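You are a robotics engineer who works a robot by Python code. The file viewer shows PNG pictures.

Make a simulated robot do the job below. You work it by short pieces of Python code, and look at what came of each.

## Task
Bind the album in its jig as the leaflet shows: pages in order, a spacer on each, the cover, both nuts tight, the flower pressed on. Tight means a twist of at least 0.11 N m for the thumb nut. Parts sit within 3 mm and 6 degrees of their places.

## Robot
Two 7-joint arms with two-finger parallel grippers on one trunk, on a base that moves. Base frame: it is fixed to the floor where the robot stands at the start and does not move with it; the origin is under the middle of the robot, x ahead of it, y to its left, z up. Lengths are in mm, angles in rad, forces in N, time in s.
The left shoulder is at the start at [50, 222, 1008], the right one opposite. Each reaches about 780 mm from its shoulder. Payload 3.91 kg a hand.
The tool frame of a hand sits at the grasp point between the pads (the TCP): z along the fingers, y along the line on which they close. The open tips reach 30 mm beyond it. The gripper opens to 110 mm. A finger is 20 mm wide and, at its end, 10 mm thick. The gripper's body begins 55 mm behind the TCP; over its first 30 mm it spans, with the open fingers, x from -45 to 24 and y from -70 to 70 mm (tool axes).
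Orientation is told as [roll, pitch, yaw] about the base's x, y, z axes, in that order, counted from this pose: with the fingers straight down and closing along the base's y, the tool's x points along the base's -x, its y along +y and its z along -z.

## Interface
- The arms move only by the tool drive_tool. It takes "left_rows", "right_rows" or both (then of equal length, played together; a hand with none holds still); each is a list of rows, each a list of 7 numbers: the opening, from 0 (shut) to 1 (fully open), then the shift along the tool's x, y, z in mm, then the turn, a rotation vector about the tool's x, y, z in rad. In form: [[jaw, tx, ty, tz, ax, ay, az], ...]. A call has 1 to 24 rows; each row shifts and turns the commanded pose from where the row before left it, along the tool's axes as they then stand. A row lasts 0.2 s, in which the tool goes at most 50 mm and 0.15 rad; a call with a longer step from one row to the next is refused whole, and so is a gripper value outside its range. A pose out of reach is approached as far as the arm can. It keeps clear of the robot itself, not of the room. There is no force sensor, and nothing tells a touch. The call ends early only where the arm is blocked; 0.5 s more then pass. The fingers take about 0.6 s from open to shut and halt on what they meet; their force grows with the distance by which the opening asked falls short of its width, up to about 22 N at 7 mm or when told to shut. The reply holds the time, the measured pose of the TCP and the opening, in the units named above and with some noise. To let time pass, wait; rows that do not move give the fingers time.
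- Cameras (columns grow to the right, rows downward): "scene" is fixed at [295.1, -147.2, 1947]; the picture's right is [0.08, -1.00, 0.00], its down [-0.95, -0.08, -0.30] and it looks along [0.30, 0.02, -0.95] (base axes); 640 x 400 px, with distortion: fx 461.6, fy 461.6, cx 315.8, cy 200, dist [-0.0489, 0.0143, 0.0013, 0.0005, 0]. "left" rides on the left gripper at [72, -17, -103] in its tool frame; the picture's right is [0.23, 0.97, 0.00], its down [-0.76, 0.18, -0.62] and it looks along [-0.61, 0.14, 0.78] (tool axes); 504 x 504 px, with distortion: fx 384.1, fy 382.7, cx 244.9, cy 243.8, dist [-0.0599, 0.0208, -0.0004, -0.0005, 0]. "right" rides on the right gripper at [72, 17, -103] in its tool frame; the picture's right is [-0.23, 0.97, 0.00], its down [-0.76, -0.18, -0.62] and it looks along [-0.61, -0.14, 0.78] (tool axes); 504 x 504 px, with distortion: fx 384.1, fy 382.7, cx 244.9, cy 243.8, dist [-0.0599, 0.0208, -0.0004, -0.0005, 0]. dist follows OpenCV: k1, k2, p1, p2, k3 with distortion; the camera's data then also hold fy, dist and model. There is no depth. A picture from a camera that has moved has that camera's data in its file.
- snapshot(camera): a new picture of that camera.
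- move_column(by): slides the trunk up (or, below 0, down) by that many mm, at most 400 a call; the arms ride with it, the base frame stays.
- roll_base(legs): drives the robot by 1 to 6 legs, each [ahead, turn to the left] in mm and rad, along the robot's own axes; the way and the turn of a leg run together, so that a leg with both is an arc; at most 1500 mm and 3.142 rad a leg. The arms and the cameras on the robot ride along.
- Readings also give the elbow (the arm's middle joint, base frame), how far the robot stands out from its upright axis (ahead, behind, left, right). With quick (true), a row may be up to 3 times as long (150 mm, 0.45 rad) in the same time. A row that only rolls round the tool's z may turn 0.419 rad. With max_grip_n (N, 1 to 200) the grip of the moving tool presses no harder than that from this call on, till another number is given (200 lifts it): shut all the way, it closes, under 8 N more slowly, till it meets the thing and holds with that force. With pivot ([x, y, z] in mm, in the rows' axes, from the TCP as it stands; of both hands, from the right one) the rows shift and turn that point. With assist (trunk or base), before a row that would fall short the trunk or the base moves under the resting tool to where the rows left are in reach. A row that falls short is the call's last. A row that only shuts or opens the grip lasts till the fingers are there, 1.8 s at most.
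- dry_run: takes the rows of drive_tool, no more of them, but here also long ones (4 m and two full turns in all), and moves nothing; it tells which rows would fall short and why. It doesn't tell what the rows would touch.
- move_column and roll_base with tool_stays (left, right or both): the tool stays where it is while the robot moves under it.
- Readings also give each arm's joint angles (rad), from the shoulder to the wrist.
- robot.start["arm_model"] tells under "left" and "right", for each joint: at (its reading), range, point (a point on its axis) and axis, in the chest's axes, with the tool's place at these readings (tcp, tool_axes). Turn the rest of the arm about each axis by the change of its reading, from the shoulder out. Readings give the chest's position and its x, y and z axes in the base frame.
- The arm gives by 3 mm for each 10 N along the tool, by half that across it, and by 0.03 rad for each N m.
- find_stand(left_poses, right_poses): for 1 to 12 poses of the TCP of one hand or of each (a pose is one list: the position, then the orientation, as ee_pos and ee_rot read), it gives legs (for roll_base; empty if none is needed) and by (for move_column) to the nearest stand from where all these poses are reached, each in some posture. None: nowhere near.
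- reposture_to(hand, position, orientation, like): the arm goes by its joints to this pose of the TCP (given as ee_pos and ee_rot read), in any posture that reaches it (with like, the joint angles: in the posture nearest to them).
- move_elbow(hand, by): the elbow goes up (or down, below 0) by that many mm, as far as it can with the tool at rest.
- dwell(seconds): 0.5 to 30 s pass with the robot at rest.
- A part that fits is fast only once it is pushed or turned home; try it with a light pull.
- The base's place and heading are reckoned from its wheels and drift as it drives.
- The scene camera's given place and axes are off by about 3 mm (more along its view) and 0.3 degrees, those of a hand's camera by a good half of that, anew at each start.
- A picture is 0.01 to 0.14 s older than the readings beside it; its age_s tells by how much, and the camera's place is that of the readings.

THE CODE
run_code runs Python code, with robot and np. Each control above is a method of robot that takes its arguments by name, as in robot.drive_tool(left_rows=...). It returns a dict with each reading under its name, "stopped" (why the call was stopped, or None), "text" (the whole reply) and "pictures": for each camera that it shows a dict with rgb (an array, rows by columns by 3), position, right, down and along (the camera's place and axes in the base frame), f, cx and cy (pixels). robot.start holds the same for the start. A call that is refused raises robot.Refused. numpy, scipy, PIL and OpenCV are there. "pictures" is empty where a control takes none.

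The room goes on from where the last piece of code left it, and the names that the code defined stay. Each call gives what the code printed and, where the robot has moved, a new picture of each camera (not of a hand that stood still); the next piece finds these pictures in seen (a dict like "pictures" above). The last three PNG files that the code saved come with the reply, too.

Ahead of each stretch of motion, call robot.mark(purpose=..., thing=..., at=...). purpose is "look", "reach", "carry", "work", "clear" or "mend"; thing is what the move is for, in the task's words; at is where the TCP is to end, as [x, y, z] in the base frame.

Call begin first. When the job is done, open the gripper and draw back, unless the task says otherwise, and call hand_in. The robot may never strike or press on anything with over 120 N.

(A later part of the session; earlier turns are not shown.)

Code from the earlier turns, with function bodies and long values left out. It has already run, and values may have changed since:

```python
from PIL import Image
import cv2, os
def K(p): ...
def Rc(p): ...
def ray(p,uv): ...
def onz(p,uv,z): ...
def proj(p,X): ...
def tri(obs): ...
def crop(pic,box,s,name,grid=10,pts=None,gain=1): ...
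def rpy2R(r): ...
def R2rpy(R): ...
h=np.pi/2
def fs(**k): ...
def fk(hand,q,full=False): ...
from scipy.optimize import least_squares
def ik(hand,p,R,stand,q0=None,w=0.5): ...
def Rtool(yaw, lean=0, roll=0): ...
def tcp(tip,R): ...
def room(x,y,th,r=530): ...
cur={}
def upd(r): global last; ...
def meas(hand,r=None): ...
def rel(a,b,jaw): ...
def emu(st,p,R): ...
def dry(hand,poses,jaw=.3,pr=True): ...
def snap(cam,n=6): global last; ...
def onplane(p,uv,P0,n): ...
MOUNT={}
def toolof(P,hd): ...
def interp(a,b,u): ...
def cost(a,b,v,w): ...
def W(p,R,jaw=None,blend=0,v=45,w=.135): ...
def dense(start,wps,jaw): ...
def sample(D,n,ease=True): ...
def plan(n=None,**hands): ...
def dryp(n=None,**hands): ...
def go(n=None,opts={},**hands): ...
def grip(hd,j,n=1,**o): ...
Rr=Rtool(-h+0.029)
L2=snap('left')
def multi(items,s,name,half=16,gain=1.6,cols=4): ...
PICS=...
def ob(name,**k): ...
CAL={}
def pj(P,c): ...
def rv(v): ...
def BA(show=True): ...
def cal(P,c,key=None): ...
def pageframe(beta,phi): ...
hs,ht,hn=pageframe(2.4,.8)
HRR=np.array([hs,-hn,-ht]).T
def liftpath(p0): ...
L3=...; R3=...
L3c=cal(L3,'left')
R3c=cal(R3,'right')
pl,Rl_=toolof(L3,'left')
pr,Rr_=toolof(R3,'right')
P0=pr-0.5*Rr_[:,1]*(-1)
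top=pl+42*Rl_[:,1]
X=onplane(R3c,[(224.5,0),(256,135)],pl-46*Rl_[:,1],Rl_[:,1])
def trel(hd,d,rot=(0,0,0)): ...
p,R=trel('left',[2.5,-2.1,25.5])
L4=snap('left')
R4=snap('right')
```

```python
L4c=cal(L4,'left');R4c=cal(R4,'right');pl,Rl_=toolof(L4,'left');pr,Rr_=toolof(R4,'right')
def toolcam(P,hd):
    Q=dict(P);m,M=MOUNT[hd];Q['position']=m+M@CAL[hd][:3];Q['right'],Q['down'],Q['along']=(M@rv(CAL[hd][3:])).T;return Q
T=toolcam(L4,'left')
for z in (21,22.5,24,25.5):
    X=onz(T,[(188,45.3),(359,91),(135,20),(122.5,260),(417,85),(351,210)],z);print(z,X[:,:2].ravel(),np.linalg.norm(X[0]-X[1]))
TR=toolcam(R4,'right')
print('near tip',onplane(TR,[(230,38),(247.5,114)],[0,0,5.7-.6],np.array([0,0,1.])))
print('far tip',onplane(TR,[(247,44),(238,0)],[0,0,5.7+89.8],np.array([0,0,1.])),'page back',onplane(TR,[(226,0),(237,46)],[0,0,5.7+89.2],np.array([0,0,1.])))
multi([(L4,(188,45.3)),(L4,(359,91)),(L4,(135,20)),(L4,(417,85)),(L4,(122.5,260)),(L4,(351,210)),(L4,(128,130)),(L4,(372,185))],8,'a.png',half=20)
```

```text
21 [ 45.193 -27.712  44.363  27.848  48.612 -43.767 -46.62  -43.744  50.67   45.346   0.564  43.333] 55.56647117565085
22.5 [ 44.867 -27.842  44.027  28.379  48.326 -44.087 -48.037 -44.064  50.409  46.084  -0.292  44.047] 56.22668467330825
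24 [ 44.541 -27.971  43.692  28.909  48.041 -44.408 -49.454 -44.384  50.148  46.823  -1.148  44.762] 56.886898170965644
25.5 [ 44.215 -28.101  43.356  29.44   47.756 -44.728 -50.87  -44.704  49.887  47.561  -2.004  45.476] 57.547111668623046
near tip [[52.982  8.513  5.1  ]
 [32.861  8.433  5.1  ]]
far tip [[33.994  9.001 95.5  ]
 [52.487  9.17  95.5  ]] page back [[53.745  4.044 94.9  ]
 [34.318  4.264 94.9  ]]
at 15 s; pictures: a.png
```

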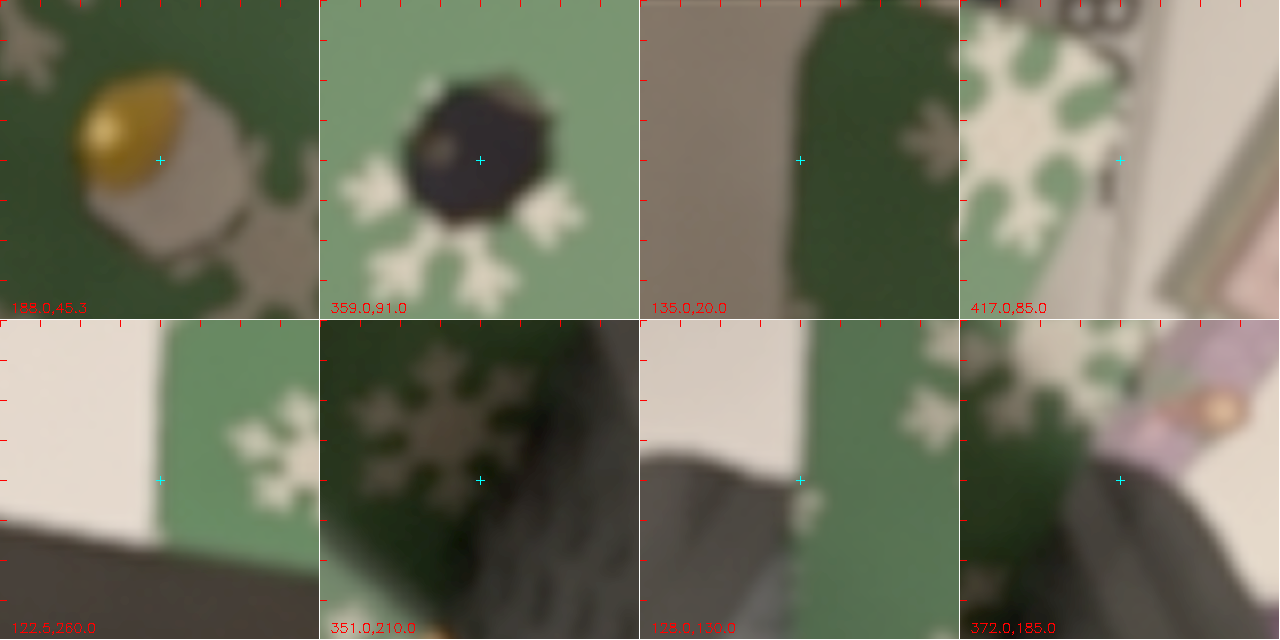

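```python
def sync(hd,P=None):
    a=meas(hd)
    if P is not None: a=interp(a,toolof(P,hd),.5)
    cur[hd]=a
POST=np.array([[523.7,323.4,831],[580.1,324.8,831]])
def over(H,z,Rn,posts=None):
    # H: two hole centres (tool frame, near, far); returns TCP pose with the holes over the posts at height z
    posts=POST if posts is None else posts
    H=np.array(H,float); d=Rn@(H[1]-H[0]); e=posts[1]-posts[0]
    a=(np.arctan2(e[1],e[0])-np.arctan2(d[1],d[0])+np.pi)%(2*np.pi)-np.pi
    R=rv([0,0,a])@Rn; m=posts.mean(0); m[2]=z
    return m-R@H.mean(0),R
Hg=onz(T,[(188.3,45.8),(358.8,89.8)],23); print(Hg)
robot.mark(purpose='carry',thing='green page',at=list(over(Hg,846,Rtool(-h))[0]))
grip('right',.15)
sync('left',L4)
pL,RL=over(Hg,846,Rtool(-h))
PG={'green':703.3,'yellow':647.6,'pink':675.1,'red':731.2,'cover':761.5}
wR=[W(cur['right'][0]+42*ht,HRR,blend=18),W([PG['yellow'],-30.5,945],Rr,blend=15),W([PG['yellow'],-30.5,922],Rr)]
wL=[W(cur['left'][0]-12*ht,cur['left'][1],blend=6,v=15),W(pL+[0,0,22],RL,blend=12),W(pL,RL,v=20)]
if dryp(right=wR,left=wL):
    go(right=wR,left=wL); L5=snap('left');R5=snap('right')
    crop(L5,(120,0,430,140),4,'a.png',20,gain=1.4)
```

```text
[[ 44.637 -27.775  23.   ]
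 [ 44.261  28.337  23.   ]]
right grip 16.0 None [626.4 108.5 953.2]
dry 11 every row is in reach
right t 18.3 N 11 pos [646.7 -29.6 918.6] err [-0.9  0.9 -3.4] [-0.002 -0.003  0.001] open 16.0 q [ 1.93  1.05 -1.59  2.21 -1.26  1.7   0.16]
left t 18.3 N 11 pos [554.9 279.4 869.4] err [ 1.9 -0.3  0.4] [-0.001  0.002 -0.005] open 89.1 q [ 1.62  0.52 -1.47  1.76  1.64 -1.68 -0.89]
at 18 s; pictures: scene, right, left, a.png
```

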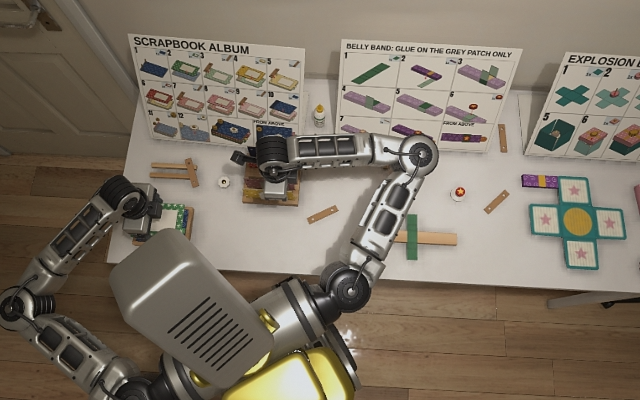

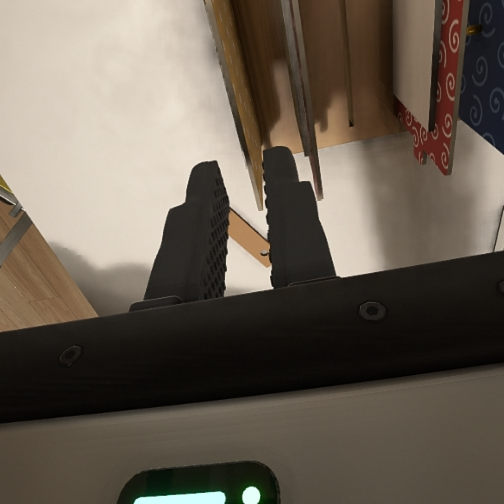

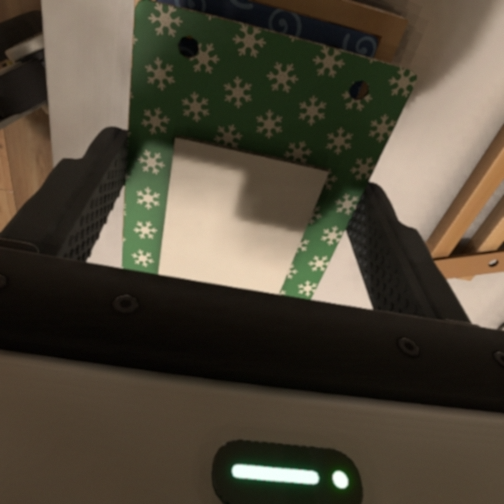

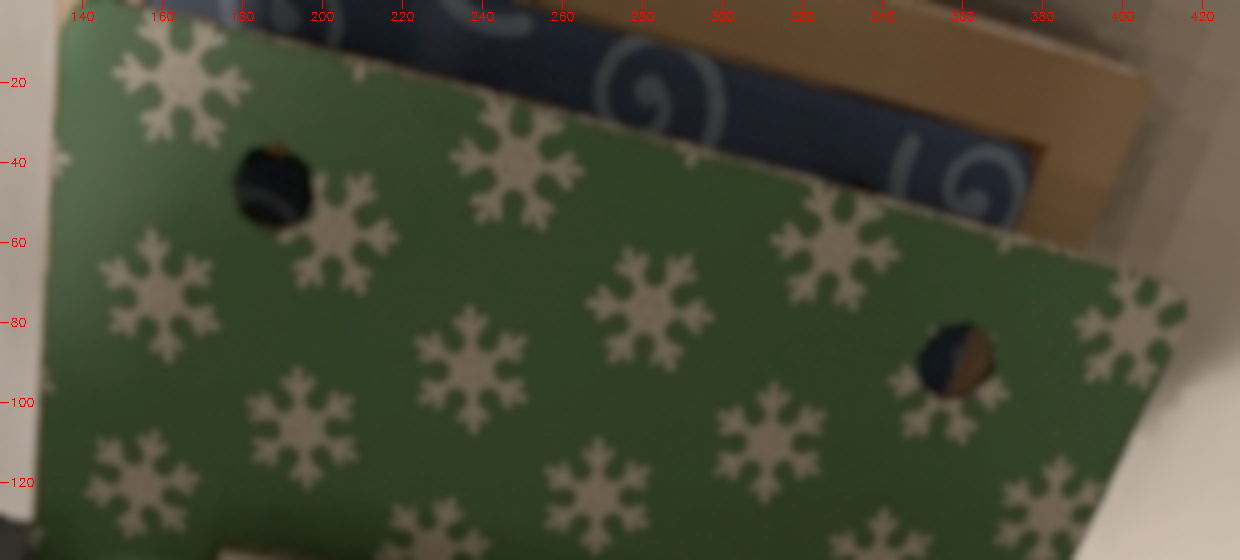

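```python
multi([(L2,(260.5,47.5)),(L5,(281.5,22)),(L2,(327,66.5)),(L5,(362,50)),(L2,(341,55.5)),(L5,(380.5,35.5)),(L2,(458.5,241.5)),(L5,(493,263)),(L5,(188,46)),(L5,(358.5,89.8)),(L2,(187,61)),(L2,(311.5,87))],8,'a.png',half=20,gain=2)
L5c=cal(L5,'left'); print(proj(L5c,POST),[proj(L5c,CAL['X'][k]) for k in ('jig1','sRf')])
```

```text
[[188.055  33.241]
 [345.263  73.645]] [array([379.888,  37.757]), array([492.318, 263.535])]
at 18 s; pictures: a.png
```

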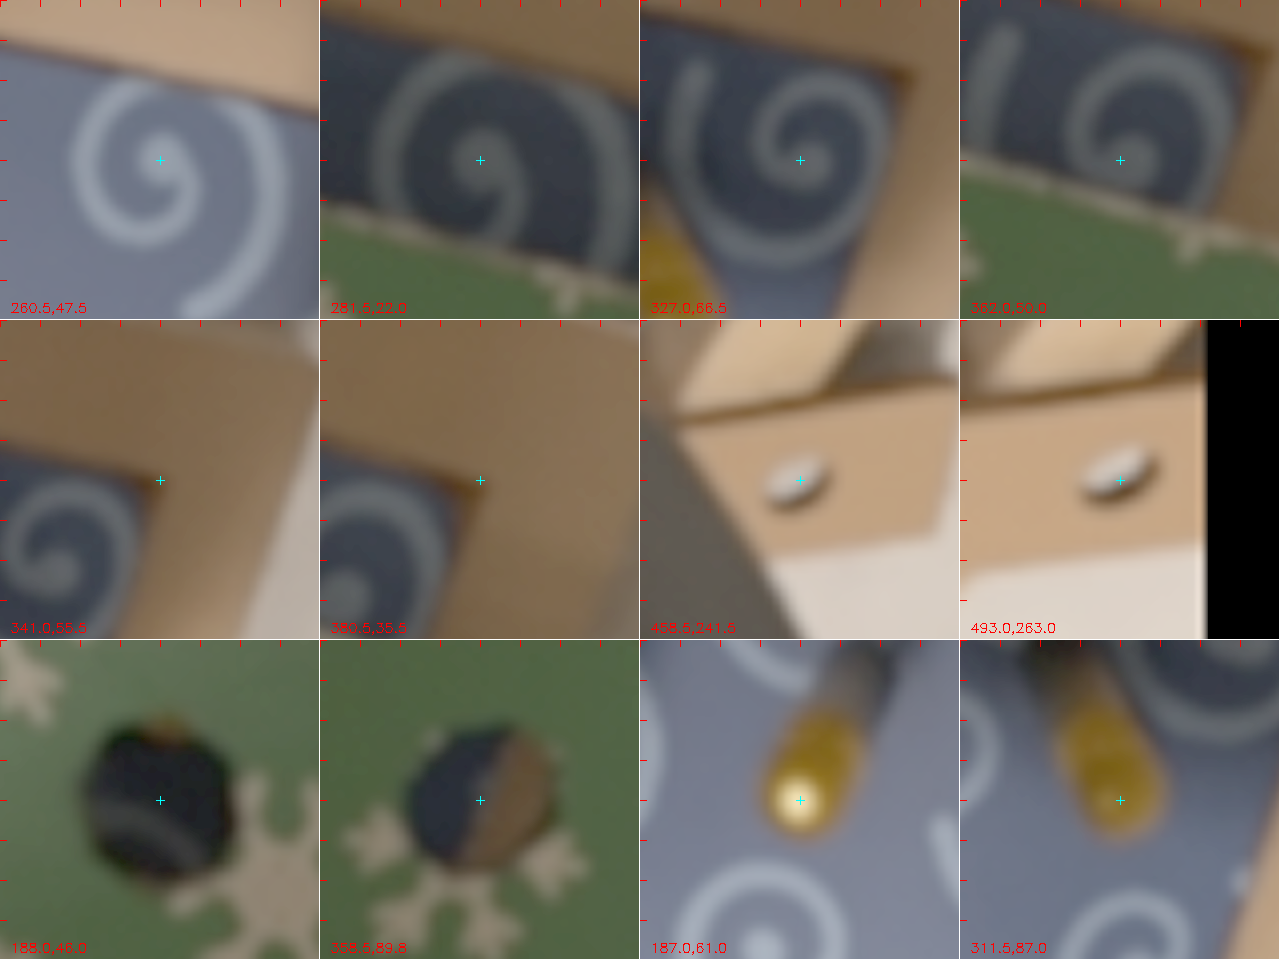

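```python
PICS['L5']=(L5,'left',1)
ob('sp6',L2=(260.5,47.3),L5=(281.5,22));ob('sp7',L2=(327.3,66.7),L5=(362.2,50.2));ob('jig1',L5=(380.5,35.5));ob('sRf',L5=(492.6,262.3));ob('postN',L5=(188.6,33))
BA(False)
for k in ('postN','postF','jig0','jig1','jig2','jig3','sp2','sp6','sp7','sRf','sRn'): print(k,CAL['X'][k])
def toolBA(key,hd):
    p,R=CAL['cams'][key]; R0_=R@rv(CAL[hd][3:]).T; p0=p-R0_@CAL[hd][:3]; Rt=R0_@MOUNT[hd][1].T
    return p0-Rt@MOUNT[hd][0],Rt
cur['left']=toolBA('L5','left'); print(cur['left'][0],R2rpy(cur['left'][1]),CAL['pn']['L5'])
T=toolcam(L5,'left');Hg=onz(T,[(188.2,46),(358.8,89.8)],23)
print('holes world',Hg@cur['left'][1].T+cur['left'][0])
```

```text
cal {'scene': array([-0.363,  0.42 ,  0.491, -0.002, -0.001, -0.   ]), 'left': array([ 0.107,  0.945, -2.124, -0.001,  0.002,  0.001]), 'right': array([-0.026,  0.623,  2.006,  0.   ,  0.001, -0.   ])} 
drift [3.929 1.302 0.002] g [  9.627   0.623  30.078  23.55   25.117 -63.248]
postN [523.939 323.785 833.45 ]
postF [580.131 324.959 831.206]
jig0 [506.841 334.1   803.349]
jig1 [594.628 337.373 808.659]
jig2 [599.879 212.553 803.055]
jig3 [509.663 210.682 803.523]
sp2 [539.937 296.023 805.076]
sp6 [555.461 331.905 809.986]
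sp7 [590.429 330.382 807.115]
sRf [731.656 236.133 793.179]
sRn [678.436 212.864 796.576]
[554.574 278.816 869.407] [-0.001 -0.001 -1.544] [-0.103 -0.232  0.197 -0.    -0.    -0.   ]
holes world [[525.565 322.608 846.401]
 [581.688 323.813 846.367]]
at 18 s; pictures: none, as the robot has not moved
```

```python
POST=np.array([[523.9,323.8,832],[580.1,325.0,832]])
pL,RL=over(Hg,838,Rtool(-h))
go(left=[W(pL,RL,v=6)]); L6=snap('left')
L6c=cal(L6,'left'); pr_=proj(L6c,POST); print(pr_)
multi([(L6,(188.2,46)),(L6,(358.8,89.8))],14,'a.png',half=20,gain=1.8,cols=2)
```

```text
left t 19.0 N 2 pos [550.7 280.3 862.9] err [-2.2  0.3  1.9] [-0.003  0.002 -0.   ] open 89.1 q [ 1.6   0.54 -1.48  1.78  1.62 -1.67 -0.89]
[[192.265  45.125]
 [354.799  86.893]]
at 19 s; pictures: scene, left, a.png
```

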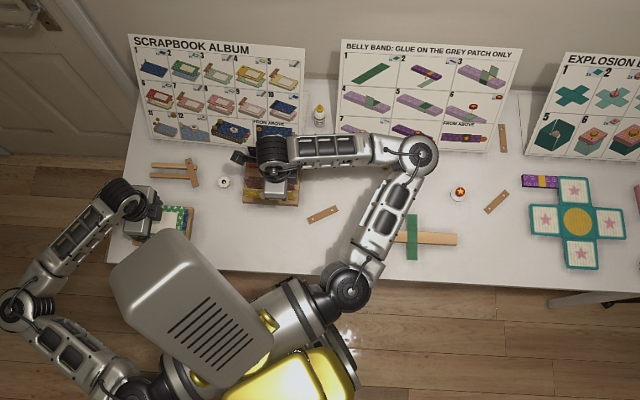

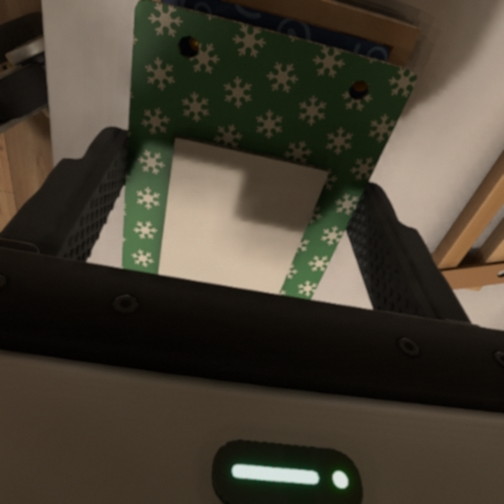

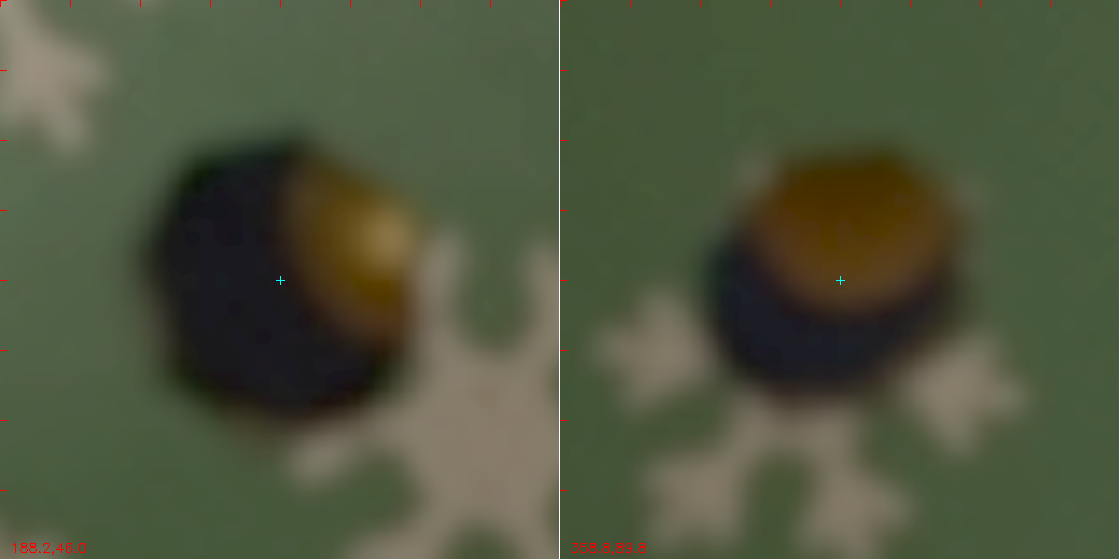

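```python
a=toolof(L6,'left');print(a[0],R2rpy(a[1]))
T=toolcam(L6,'left')
for z in (30,32):
    print(z,onz(T,[(195.7,43.3),(358.8,85)],z)-Hg)
print(onz(cal(L6,'left'),[(195.7,43.3),(358.8,85)],832))
```

```text
[552.238 280.971 862.04 ] [-0.001 -0.001 -1.545]
30 [[-0.195  1.637  7.   ]
 [-0.034  1.821  7.   ]]
32 [[-0.613  1.499  9.   ]
 [-0.454  2.516  9.   ]]
[[524.875 324.611 832.   ]
 [581.166 325.953 832.   ]]
at 19 s; pictures: none, as the robot has not moved
```

```python
p1,R_=trel('left',[-.15,1.5,3]);p2,_=trel('left',[-.15,1.5,8])
go(left=[W(p1,R_,v=3.5),W(p2,R_,v=5)]); L7=snap('left')
multi([(L7,(188.2,46)),(L7,(358.8,89.8))],14,'a.png',half=20,gain=1.8,cols=2)
```

```text
left t 19.8 N 2 pos [554.1 280.  853.8] err [-0.3  0.1  0.8] [-0.001  0.002 -0.   ] open 89.1 q [ 1.59  0.54 -1.49  1.77  1.61 -1.66 -0.9 ]
at 20 s; pictures: scene, left, a.png
```

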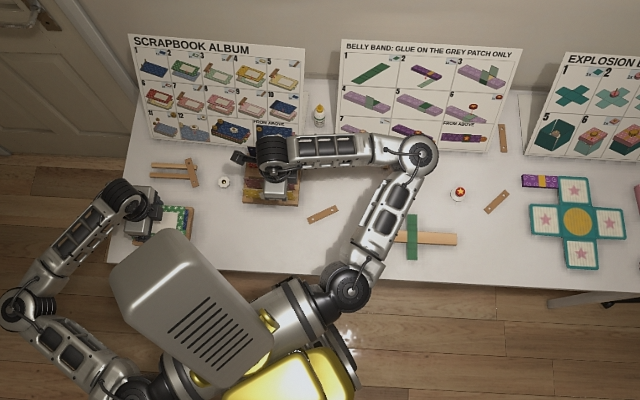

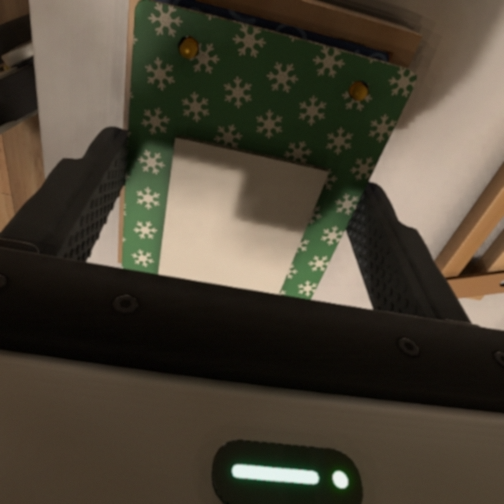

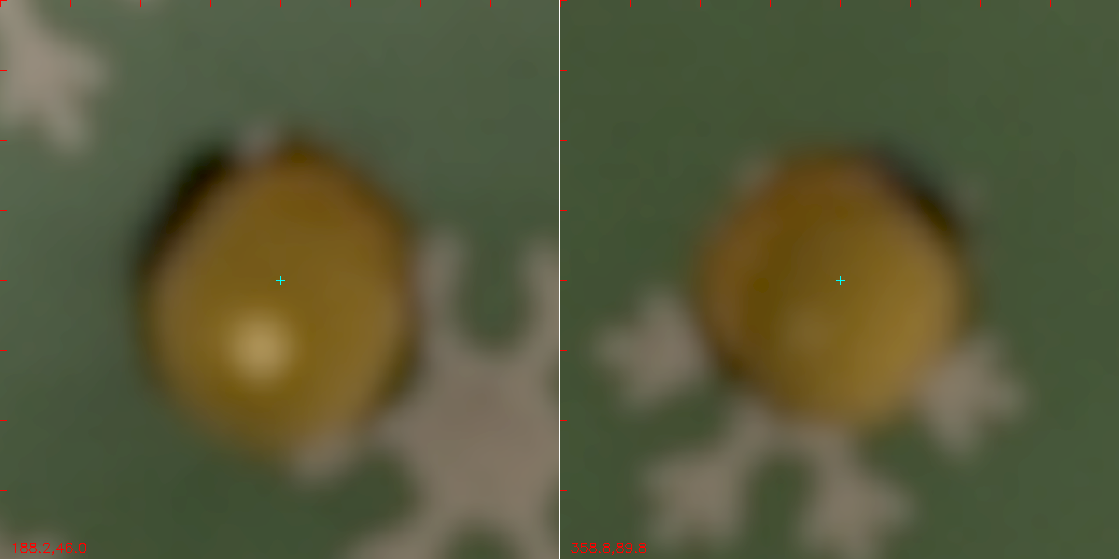

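```python
p,R_=trel('left',[0,0,17])
robot.mark(purpose='carry',thing='green page',at=list(p))
go(left=[W(p,R_,v=7)])
L8=snap('left')
robot.mark(purpose='clear',thing='green page',at=list(p+[0,0,40]))
grip('left',1)
L9=snap('left')
Image.fromarray(np.hstack([L8['rgb'][:330],L9['rgb'][:330]])).save('a.png')
```

```text
left t 20.9 N 4 pos [554.3 280.9 837.3] err [-0.1  1.   1.3] [-0.003  0.002 -0.   ] open 89.2 q [ 1.57  0.54 -1.52  1.78  1.58 -1.62 -0.9 ]
left grip 110.2 None [554.3 281.  837.2]
at 22 s; pictures: scene, left, a.png
```

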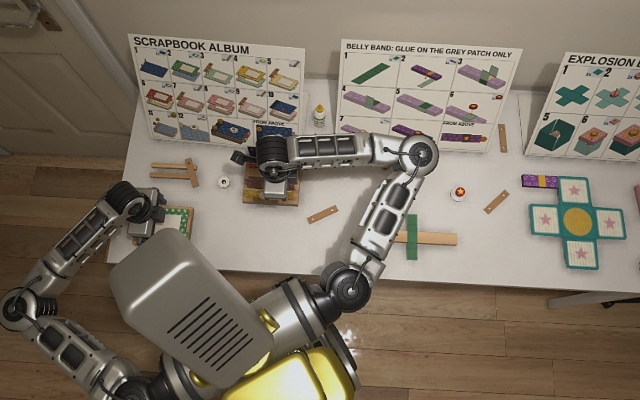

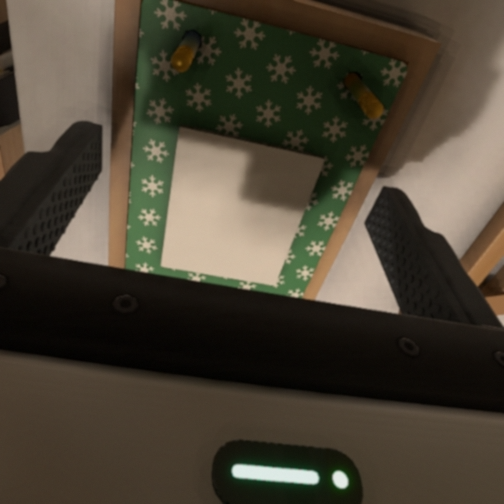

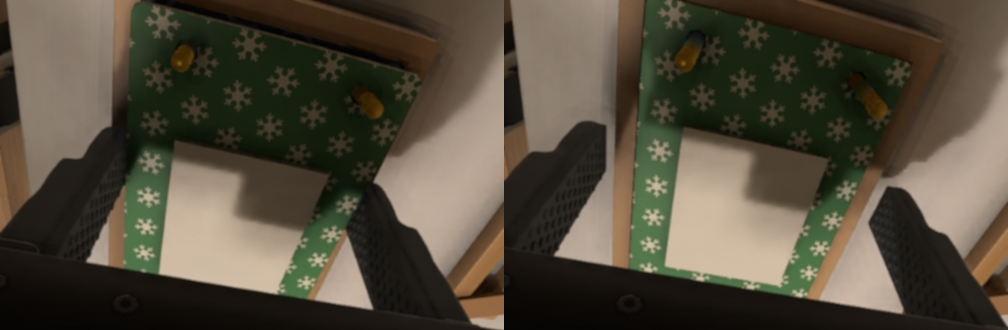

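```python
def planefit(Pa,za,Pb,hd='left',box=(130,5,410,255)):
    # pose of a flat part in picture Pb, from its look in Pa where its face is at tool z=za
    Ta=toolcam(Pa,hd); ga=cv2.cvtColor(Pa['rgb'],cv2.COLOR_RGB2GRAY);gb=cv2.cvtColor(Pb['rgb'],cv2.COLOR_RGB2GRAY)
    return Ta
T=toolcam(L7,'left')
fa=[(165.3,19.8),(249,40),(329,62),(160.5,73.5),(237,91.5),(312.3,108.5),(381,127),(151,161.5),(144.5,229)]
fb=[(169.5,15),(249.5,34.5),(323.5,54),None,(238.5,82.5),(308.5,99.5),None,(155.5,150.5),(149.5,216.5)]
def cen(P,uv,r=11):
    g=P['rgb'][...,0].astype(float);u,v=uv
    for i in range(4):
        yy,xx=np.mgrid[:504,:504];m=(xx-u)**2+(yy-v)**2<r*r;w=np.clip(g-np.percentile(g[m],25),0,None)*m;u=(w*xx).sum()/w.sum();v=(w*yy).sum()/w.sum()
    return u,v
A=onz(T,[cen(L7,a,19) for a,b in zip(fa,fb) if b],23);B=np.array([cen(L9,b,17) for b in fb if b])
def f(x): return (proj(T,A@rv(x[3:]).T+x[:3]+np.array([0,0,23])-rv(x[3:])@[0,0,23])-B).ravel()
s=least_squares(f,np.zeros(6));print(s.x,np.abs(s.fun).max(),toolof(L9,'left')[0])
crop(L9,(130,0,440,140),4,'a.png',20,gain=1.7)
```

```text
[ 0.276 -0.434  9.842  0.041  0.01   0.013] 0.9782406651823123 [552.776 279.912 837.405]
at 22 s; pictures: a.png
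```

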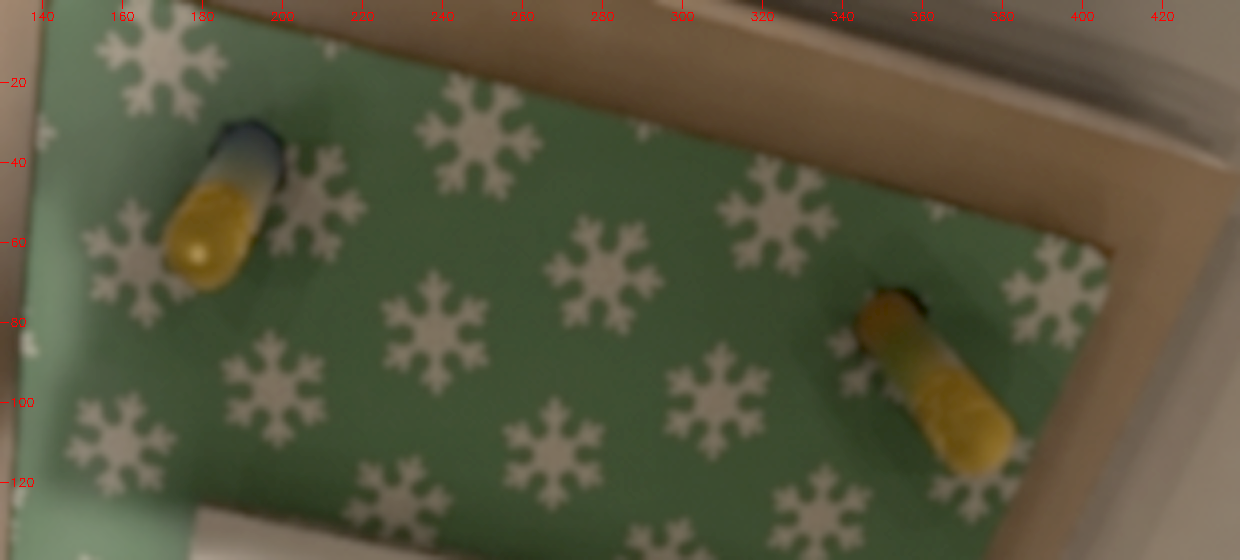

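```python
L9c=cal(L9,'left')
for z in (826,828,830,832):
    X=onz(L9c,[(180.5,63),(373,109)],z);print(z,X.ravel(),np.linalg.norm(X[0]-X[1]))
for z in (802,804,806):
    X=onz(L9c,[(191,39.5),(352.3,80.5)],z);print(z,X.ravel(),np.linalg.norm(X[0]-X[1]))
sync('left',L9)
c=(CAL['X']['sRf']+CAL['X']['sRn'])/2; d=CAL['X']['sRf']-CAL['X']['sRn']; an=np.arctan2(d[1],d[0]);print(c,an)
Rs=Rtool(-h+an)
robot.mark(purpose='reach',thing='spacer',at=[c[0],c[1],822])
wL=[W(cur['left'][0]+[0,0,42],cur['left'][1],blend=22),W([c[0],c[1],878],Rs,blend=20),W([c[0],c[1],850],Rs,v=25)]
if dryp(left=wL):
    go(left=wL);L10=snap('left');crop(L10,(80,60,420,270),3,'a.png',20,gain=1.3)
```

```text
826 [523.315 321.265 826.    582.371 323.212 826.   ] 59.0880283219884
828 [523.499 321.796 828.    581.542 323.709 828.   ] 58.07406708839549
830 [523.684 322.326 830.    580.713 324.207 830.   ] 57.06010585480267
832 [523.868 322.857 832.    579.884 324.704 832.   ] 56.04614462120964
802 [523.302 323.13  802.    580.651 324.651 802.   ] 57.36974173769623
804 [523.455 323.543 804.    579.988 325.043 804.   ] 56.55337468434579
806 [523.608 323.957 806.    579.325 325.435 806.   ] 55.73700763099546
[705.046 224.498 794.878] 0.41217622931879183
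dry 7 every row is in reach
left t 23.3 N 7 pos [708.6 223.3 845.6] err [ 3.6 -1.2 -4.4] [0.002 0.001 0.002] open 110.2 q [ 1.61 -0.05 -1.54  0.92  1.59 -1.62 -0.77]
at 23 s; pictures: scene, left, a.png
```

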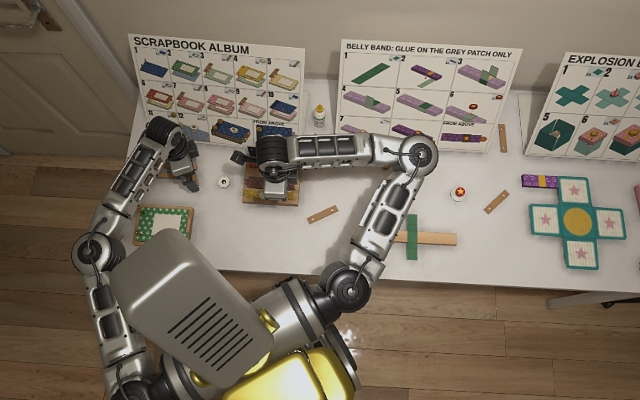

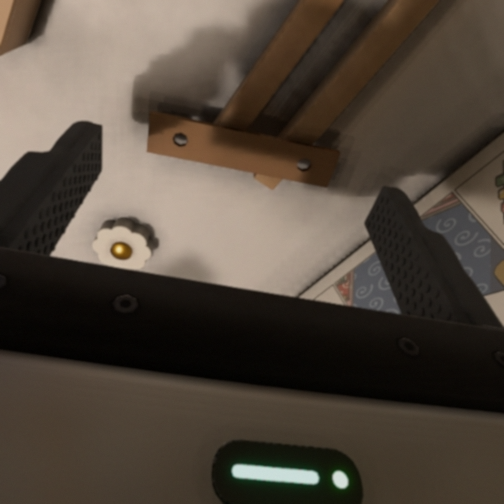

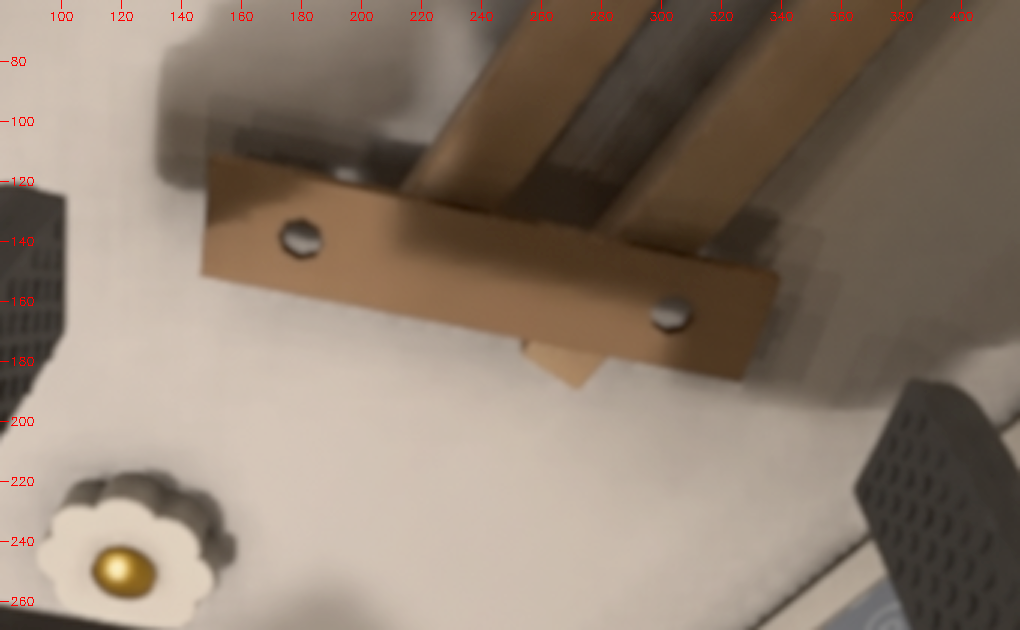

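```python
print(toolof(L10,'left')[0],last['chest position'])
PICS['L10']=(L10,'left',1);PICS['L9']=(L9,'left',1)
ob('postN',L9=(180.5,63));ob('postF',L9=(373,109))
ob('sRn',L10=(180,139));ob('sRf',L10=(303.3,164.3));ob('flower',L10=(120.8,250.3))
BA(False)
for k in ('postN','postF','sRf','sRn','flower'): print(k,CAL['X'][k])
print(toolBA('L10','left')[0])
T=toolcam(L10,'left')
for z in (48,50,52):
    X=onz(T,[(180,139),(303.3,164.3),(147,151.3),(326.5,186.3),(149.5,113),(339,152.5)],z);print(z,X[:,:2].ravel(),np.linalg.norm(X[0]-X[1]))
```

```text
[707.113 224.223 846.268] [250.2, -35.1, 1009.4]

cal {'scene': array([-0.454,  0.52 ,  0.682, -0.002, -0.001,  0.   ]), 'left': array([ 0.113,  0.927, -2.172, -0.001,  0.002,  0.001]), 'right': array([-0.032,  0.601,  1.963, -0.   ,  0.001, -0.   ])} 
drift [4.033 1.188 0.002] g [  9.631   0.633  30.076  23.573  25.124 -63.268]
postN [524.004 323.656 833.57 ]
postF [580.191 324.862 831.239]
sRf [731.678 236.088 793.321]
sRn [680.595 213.098 793.556]
flower [688.362 135.603 788.516]
[706.867 224.192 846.151]
48 [  2.398 -28.163   2.919  26.142  -6.34  -41.332  -5.232  40.054  10.8   -41.659  11.877  39.407] 54.307814903845134
50 [  1.482 -28.311   2.01   26.703  -7.37  -41.652  -6.248  40.796   9.993 -41.983  11.085  40.14 ] 55.01644053176441
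52 [  0.565 -28.459   1.1    27.264  -8.401 -41.972  -7.264  41.538   9.187 -42.307  10.292  40.874] 55.72506615968369
at 23 s; pictures: none, as the robot has not moved
```

```python
cur['left']=toolBA('L10','left')
p,R_=trel('left',[.6,-.6,28.7],[0,0,-.01])
go(left=[W(p,R_,v=12,jaw=.9)])
grip('left',0)
L11=snap('left');T=toolcam(L11,'left')
crop(L11,(100,110,400,240),4,'a.png',20,gain=1.5)
```

```text
left t 24.4 N 4 pos [707.1 224.6 818.7] err [1.1 0.  1.2] [-0.001  0.002 -0.005] open 99.1 q [ 1.56 -0.05 -1.56  0.94  1.56 -1.58 -0.76]
left grip 83.7 None [707.1 224.7 818.8]
at 25 s; pictures: scene, left, a.png
```

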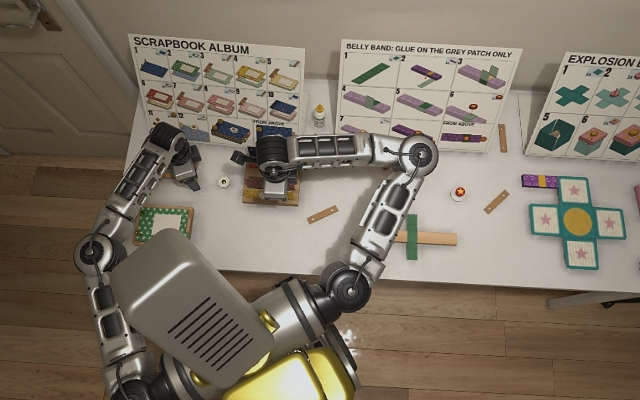

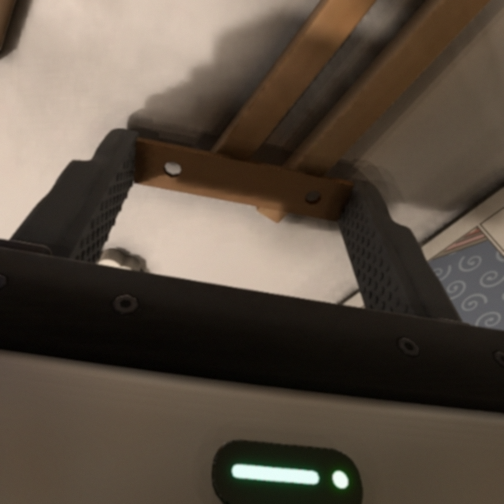

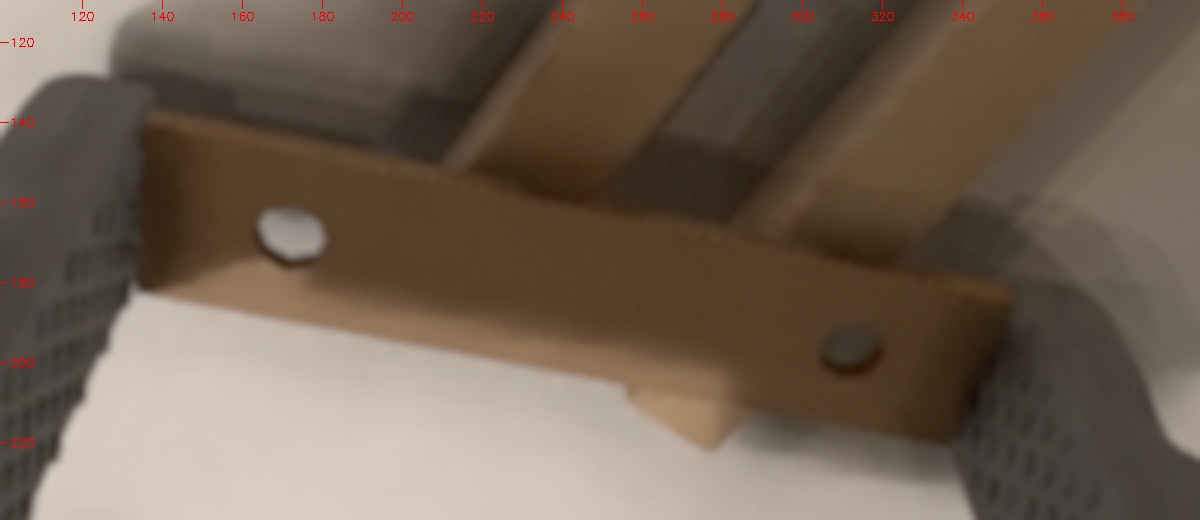

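```python
def holes(T,uv,sp=56.):
    from scipy.optimize import brentq
    z=brentq(lambda z:np.linalg.norm(np.subtract(*onz(T,uv,z)))-sp,0,90); return onz(T,uv,z)
Hs=holes(T,[(172.2,169),(312.2,197)]);print(Hs)
POST=np.array([[524.0,323.6,832],[580.0,324.9,832]])
pL,RL=over(Hs,842,Rtool(-h))
robot.mark(purpose='carry',thing='spacer',at=list(pL))
c0=cur['left']
wL=[W(c0[0]+[0,0,62],c0[1],blend=35,v=30),W(pL+[0,0,16],RL,blend=14),W(pL,RL,v=12)]
go(left=wL);L12=snap('left')
crop(L12,(100,100,400,240),4,'a.png',20,gain=1.5,pts=proj(cal(L12,'left'),POST))
print(toolof(L12,'left')[0]-pL)
```

```text
[[ -0.317 -27.899  26.18 ]
 [ -0.119  28.1    26.18 ]]
left t 27.6 N 9 pos [550.7 323.3 873.7] err [-1.2 -1.2  5.5] [-0.     0.006 -0.002] open 83.7 q [ 1.61  0.61 -1.46  1.72  1.63 -1.7  -1.03]
[-2.495 -0.087  4.569]
at 28 s; pictures: scene, left, a.png
```

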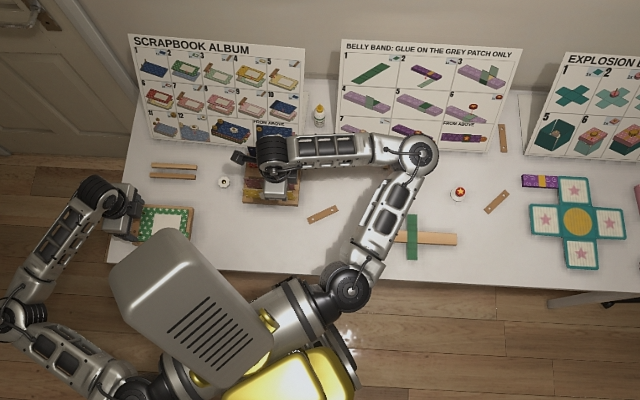

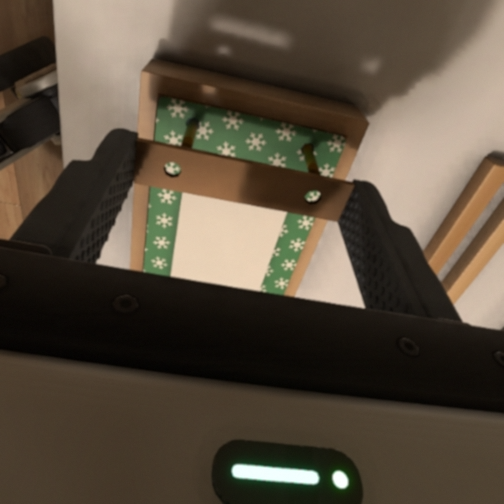

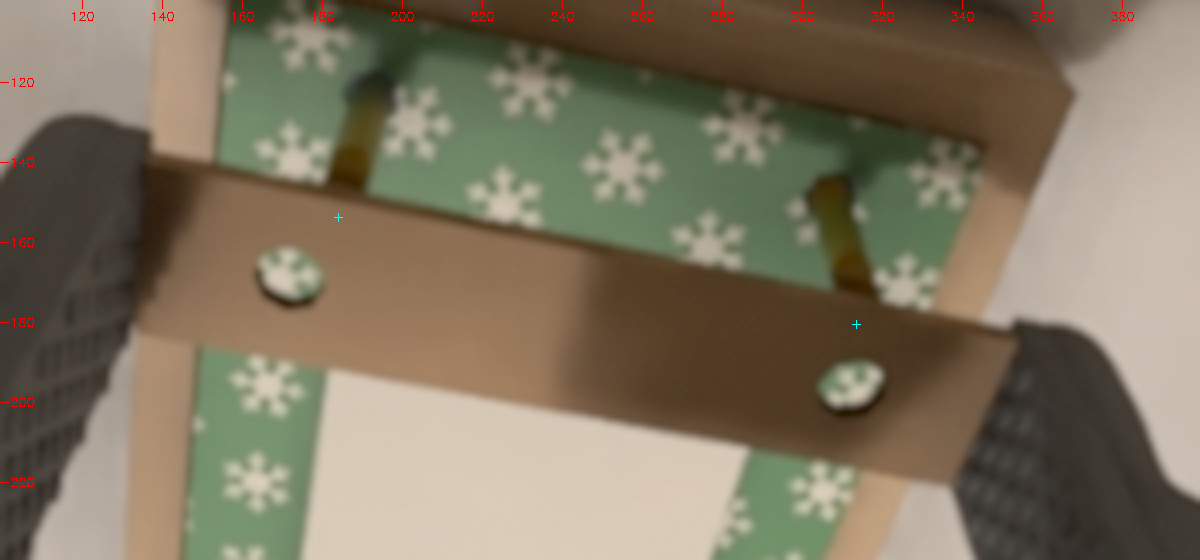

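```python
L12c=cal(L12,'left');a=toolof(L12,'left')
for z in (803.5,804.5,805.5):
    X=onz(L12c,[(191.8,122),(307,148)],z);print(z,X.ravel(),np.linalg.norm(X[0]-X[1]))
T=toolcam(L12,'left');Hs=holes(T,[(171.8,168.7),(312.3,196.5)]);print(Hs,Hs@a[1].T+a[0])
multi([(L12,(191.8,122)),(L12,(307,148)),(L12,(171.8,168.7)),(L12,(312.3,196.5))],10,'a.png',half=15,gain=1.8)
```

```text
803.5 [523.405 326.253 803.5   579.872 327.17  803.5  ] 56.47429568263544
804.5 [523.455 326.655 804.5   579.599 327.567 804.5  ] 56.15117516012151
805.5 [523.504 327.057 805.5   579.325 327.964 805.5  ] 55.828054637607806
[[ -0.061 -28.038  25.887]
 [  0.274  27.961  25.887]] [[521.181 323.875 847.066]
 [577.164 325.183 846.662]]
at 28 s; pictures: a.png
```

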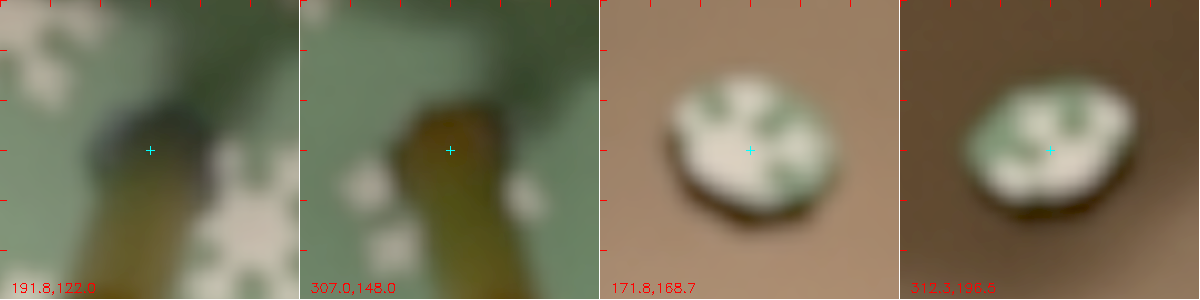

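```python
def cen(P,uv,r=11,ch=0):
    g=P['rgb'][...,ch].astype(float);u,v=uv
    yy,xx=np.mgrid[:504,:504]
    for i in range(4):
        m=(xx-u)**2+(yy-v)**2<r*r;lo,hi=np.percentile(g[m],[20,95]);w=np.clip((g-lo)/(hi-lo)-.25,0,.5)*m;u=(w*xx).sum()/w.sum();v=(w*yy).sum()/w.sum()
    return u,v
f7=[(165.3,19.8),(249,40),(329,62),(160.5,73.5),(282,76.5),(237,91.5),(312.3,108.5),(381,127),(151,161.5),(147.5,197),(144.5,229),(332,235)]
f12=[(177,108.5),(232,120),(285.3,131.5),(172.7,139),(255,141.5),(225.5,150),(276.5,161),(325.5,171),(166,195.5),(163,220),(161,242),(296,244)]
T=toolcam(L7,'left')
A=onz(T,[cen(L7,a,18 if a[1]<150 else 13) for a in f7],23)-[0,0,23];B=np.array([cen(L12,b,12 if b[1]<180 else 9) for b in f12])
Hm=Hg-[0,0,23]
def f(x): return (proj(T,A@rv(x[3:]).T+x[:3])-B).ravel()
s=least_squares(f,[-44,0,68,0,0,0],loss='soft_l1');print(s.x,s.fun.round(1))
print('page holes in tool',Hm@rv(s.x[3:]).T+s.x[:3],'\nworld',(Hm@rv(s.x[3:]).T+s.x[:3])@a[1].T+a[0],proj(T,Hm@rv(s.x[3:]).T+s.x[:3]))
print(last['left_ee_rot'],R2rpy(a[1]))
```

```text
[-44.534   2.979  72.879   0.068  -0.      0.003] [ 0.3 -1.3  0.7 -2.  -0.2 -3.2  0.3  2.9 -0.6 -0.2 -0.6  1.5 -2.1  0.4  3.6  9.7  0.7  0.9  0.   0.2 -0.1 -0.4 -0.8 -1. ]
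page holes in tool [[  0.127 -24.617  71.016]
 [ -0.364  31.387  74.816]] 
world [[524.27  324.199 801.913]
 [580.245 324.689 797.708]] [[193.276 125.275]
 [304.603 147.765]]
[-0.006, 0.0, -1.553] [-0.007  0.002 -1.553]
at 28 s; pictures: none, as the robot has not moved
```

```python
cur['left']=a
pL,RL=over(Hs,837.5,Rtool(-h),POST+[0,.7,0])
go(left=[W(pL,RL,v=5)]);L13=snap('left');L13c=cal(L13,'left')
crop(L13,(140,115,350,220),6,'a.png',10,gain=1.8,pts=proj(L13c,np.r_[POST,POST-[0,0,27.5]]))
print(toolof(L13,'left')[0]-pL)
```

```text
left t 28.3 N 2 pos [554.7 325.2 862.9] err [ 2.7  0.4 -0.5] [ 0.001 -0.004  0.002] open 83.7 q [ 1.6   0.61 -1.47  1.71  1.6  -1.68 -1.04]
[ 0.927 -0.544 -0.399]
at 28 s; pictures: scene, left, a.png
```

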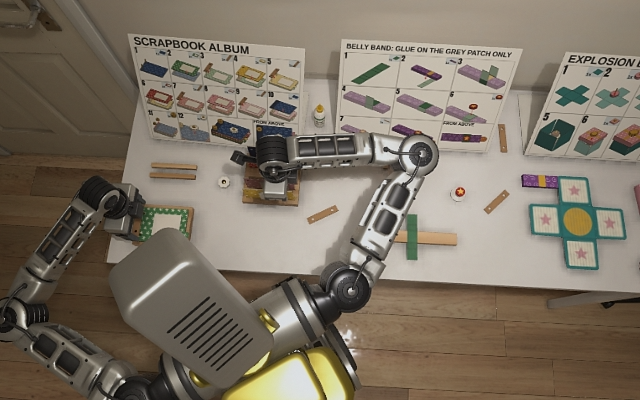

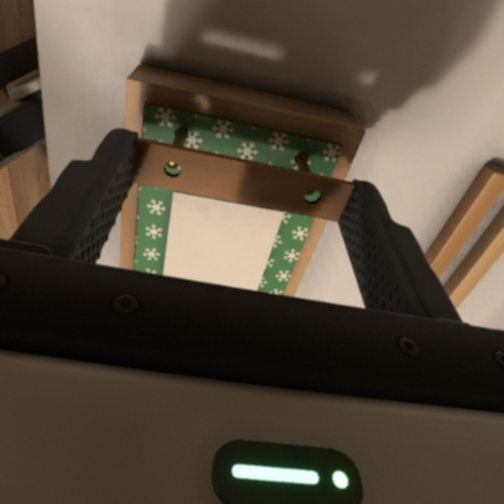

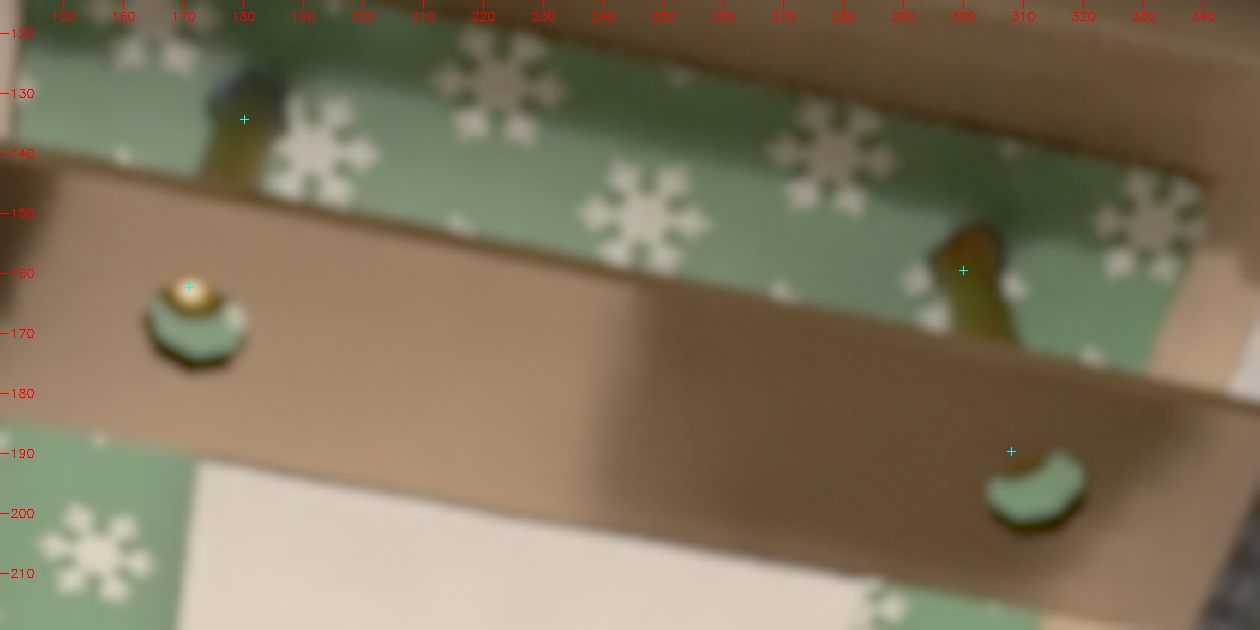

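```python
p1,R_=trel('left',[0,-.8,2.5]);p2,_=trel('left',[0,-.8,9])
go(left=[W(p1,R_,v=3),W(p2,R_,v=6.5)]); L14=snap('left')
crop(L14,(140,115,350,220),6,'a.png',10,gain=1.8)
```

```text
left t 29.0 N 2 pos [552.7 326.2 853.7] err [ 1.5  1.4 -0.7] [ 0.001 -0.004  0.002] open 83.7 q [ 1.58  0.61 -1.48  1.71  1.59 -1.66 -1.04]
at 29 s; pictures: scene, left, a.png
```

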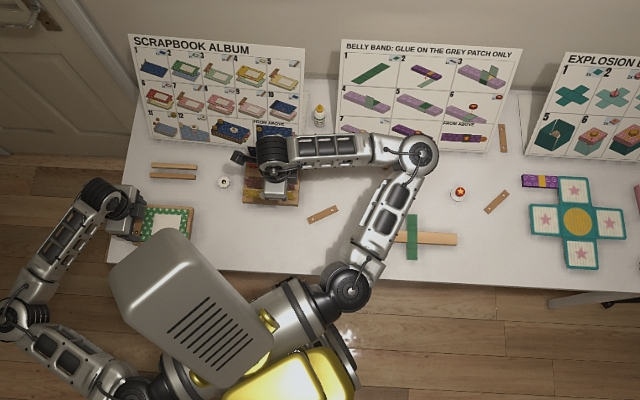

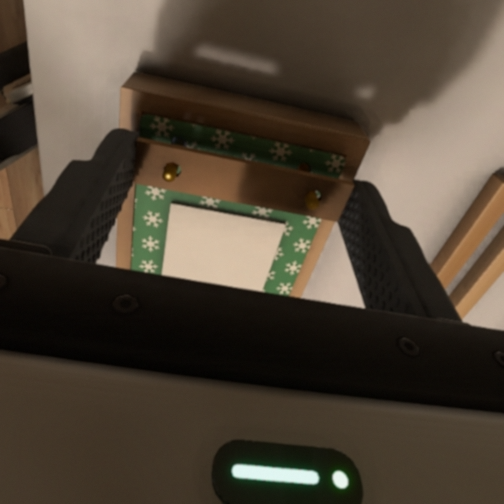

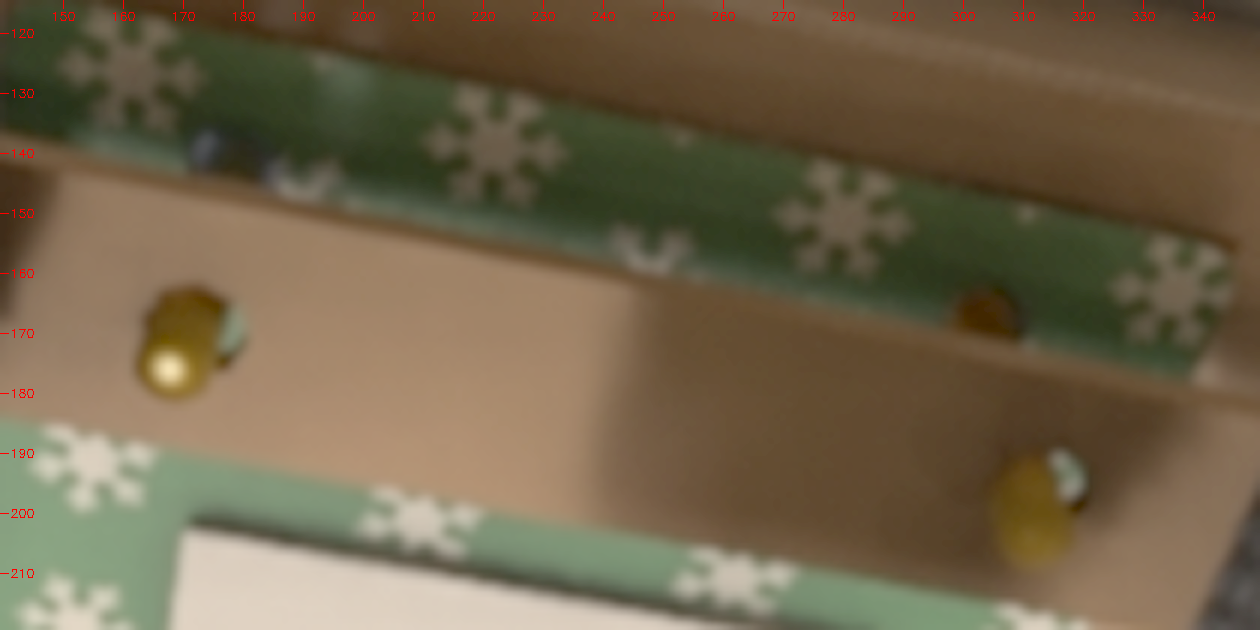

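```python
p,R_=trel('left',[0,-.6,17.5])
go(left=[W(p,R_,v=7)])
robot.mark(purpose='clear',thing='spacer',at=list(p+[0,0,40]))
grip('left',1)
L15=snap('left');R5=snap('right')
crop(L15,(100,100,400,260),4,'a.png',20,gain=1.6)
crop(R5,(180,0,340,230),5,'b.png',10,gain=1.4)
```

```text
left t 30.3 N 4 pos [552.6 323.7 837. ] err [ 2.  -1.1  0.1] [ 0.001 -0.004  0.002] open 83.7 q [ 1.55  0.62 -1.49  1.72  1.56 -1.63 -1.04]
left grip 109.7 None [552.5 323.7 836.8]
at 31 s; pictures: scene, left, a.png, b.png
```

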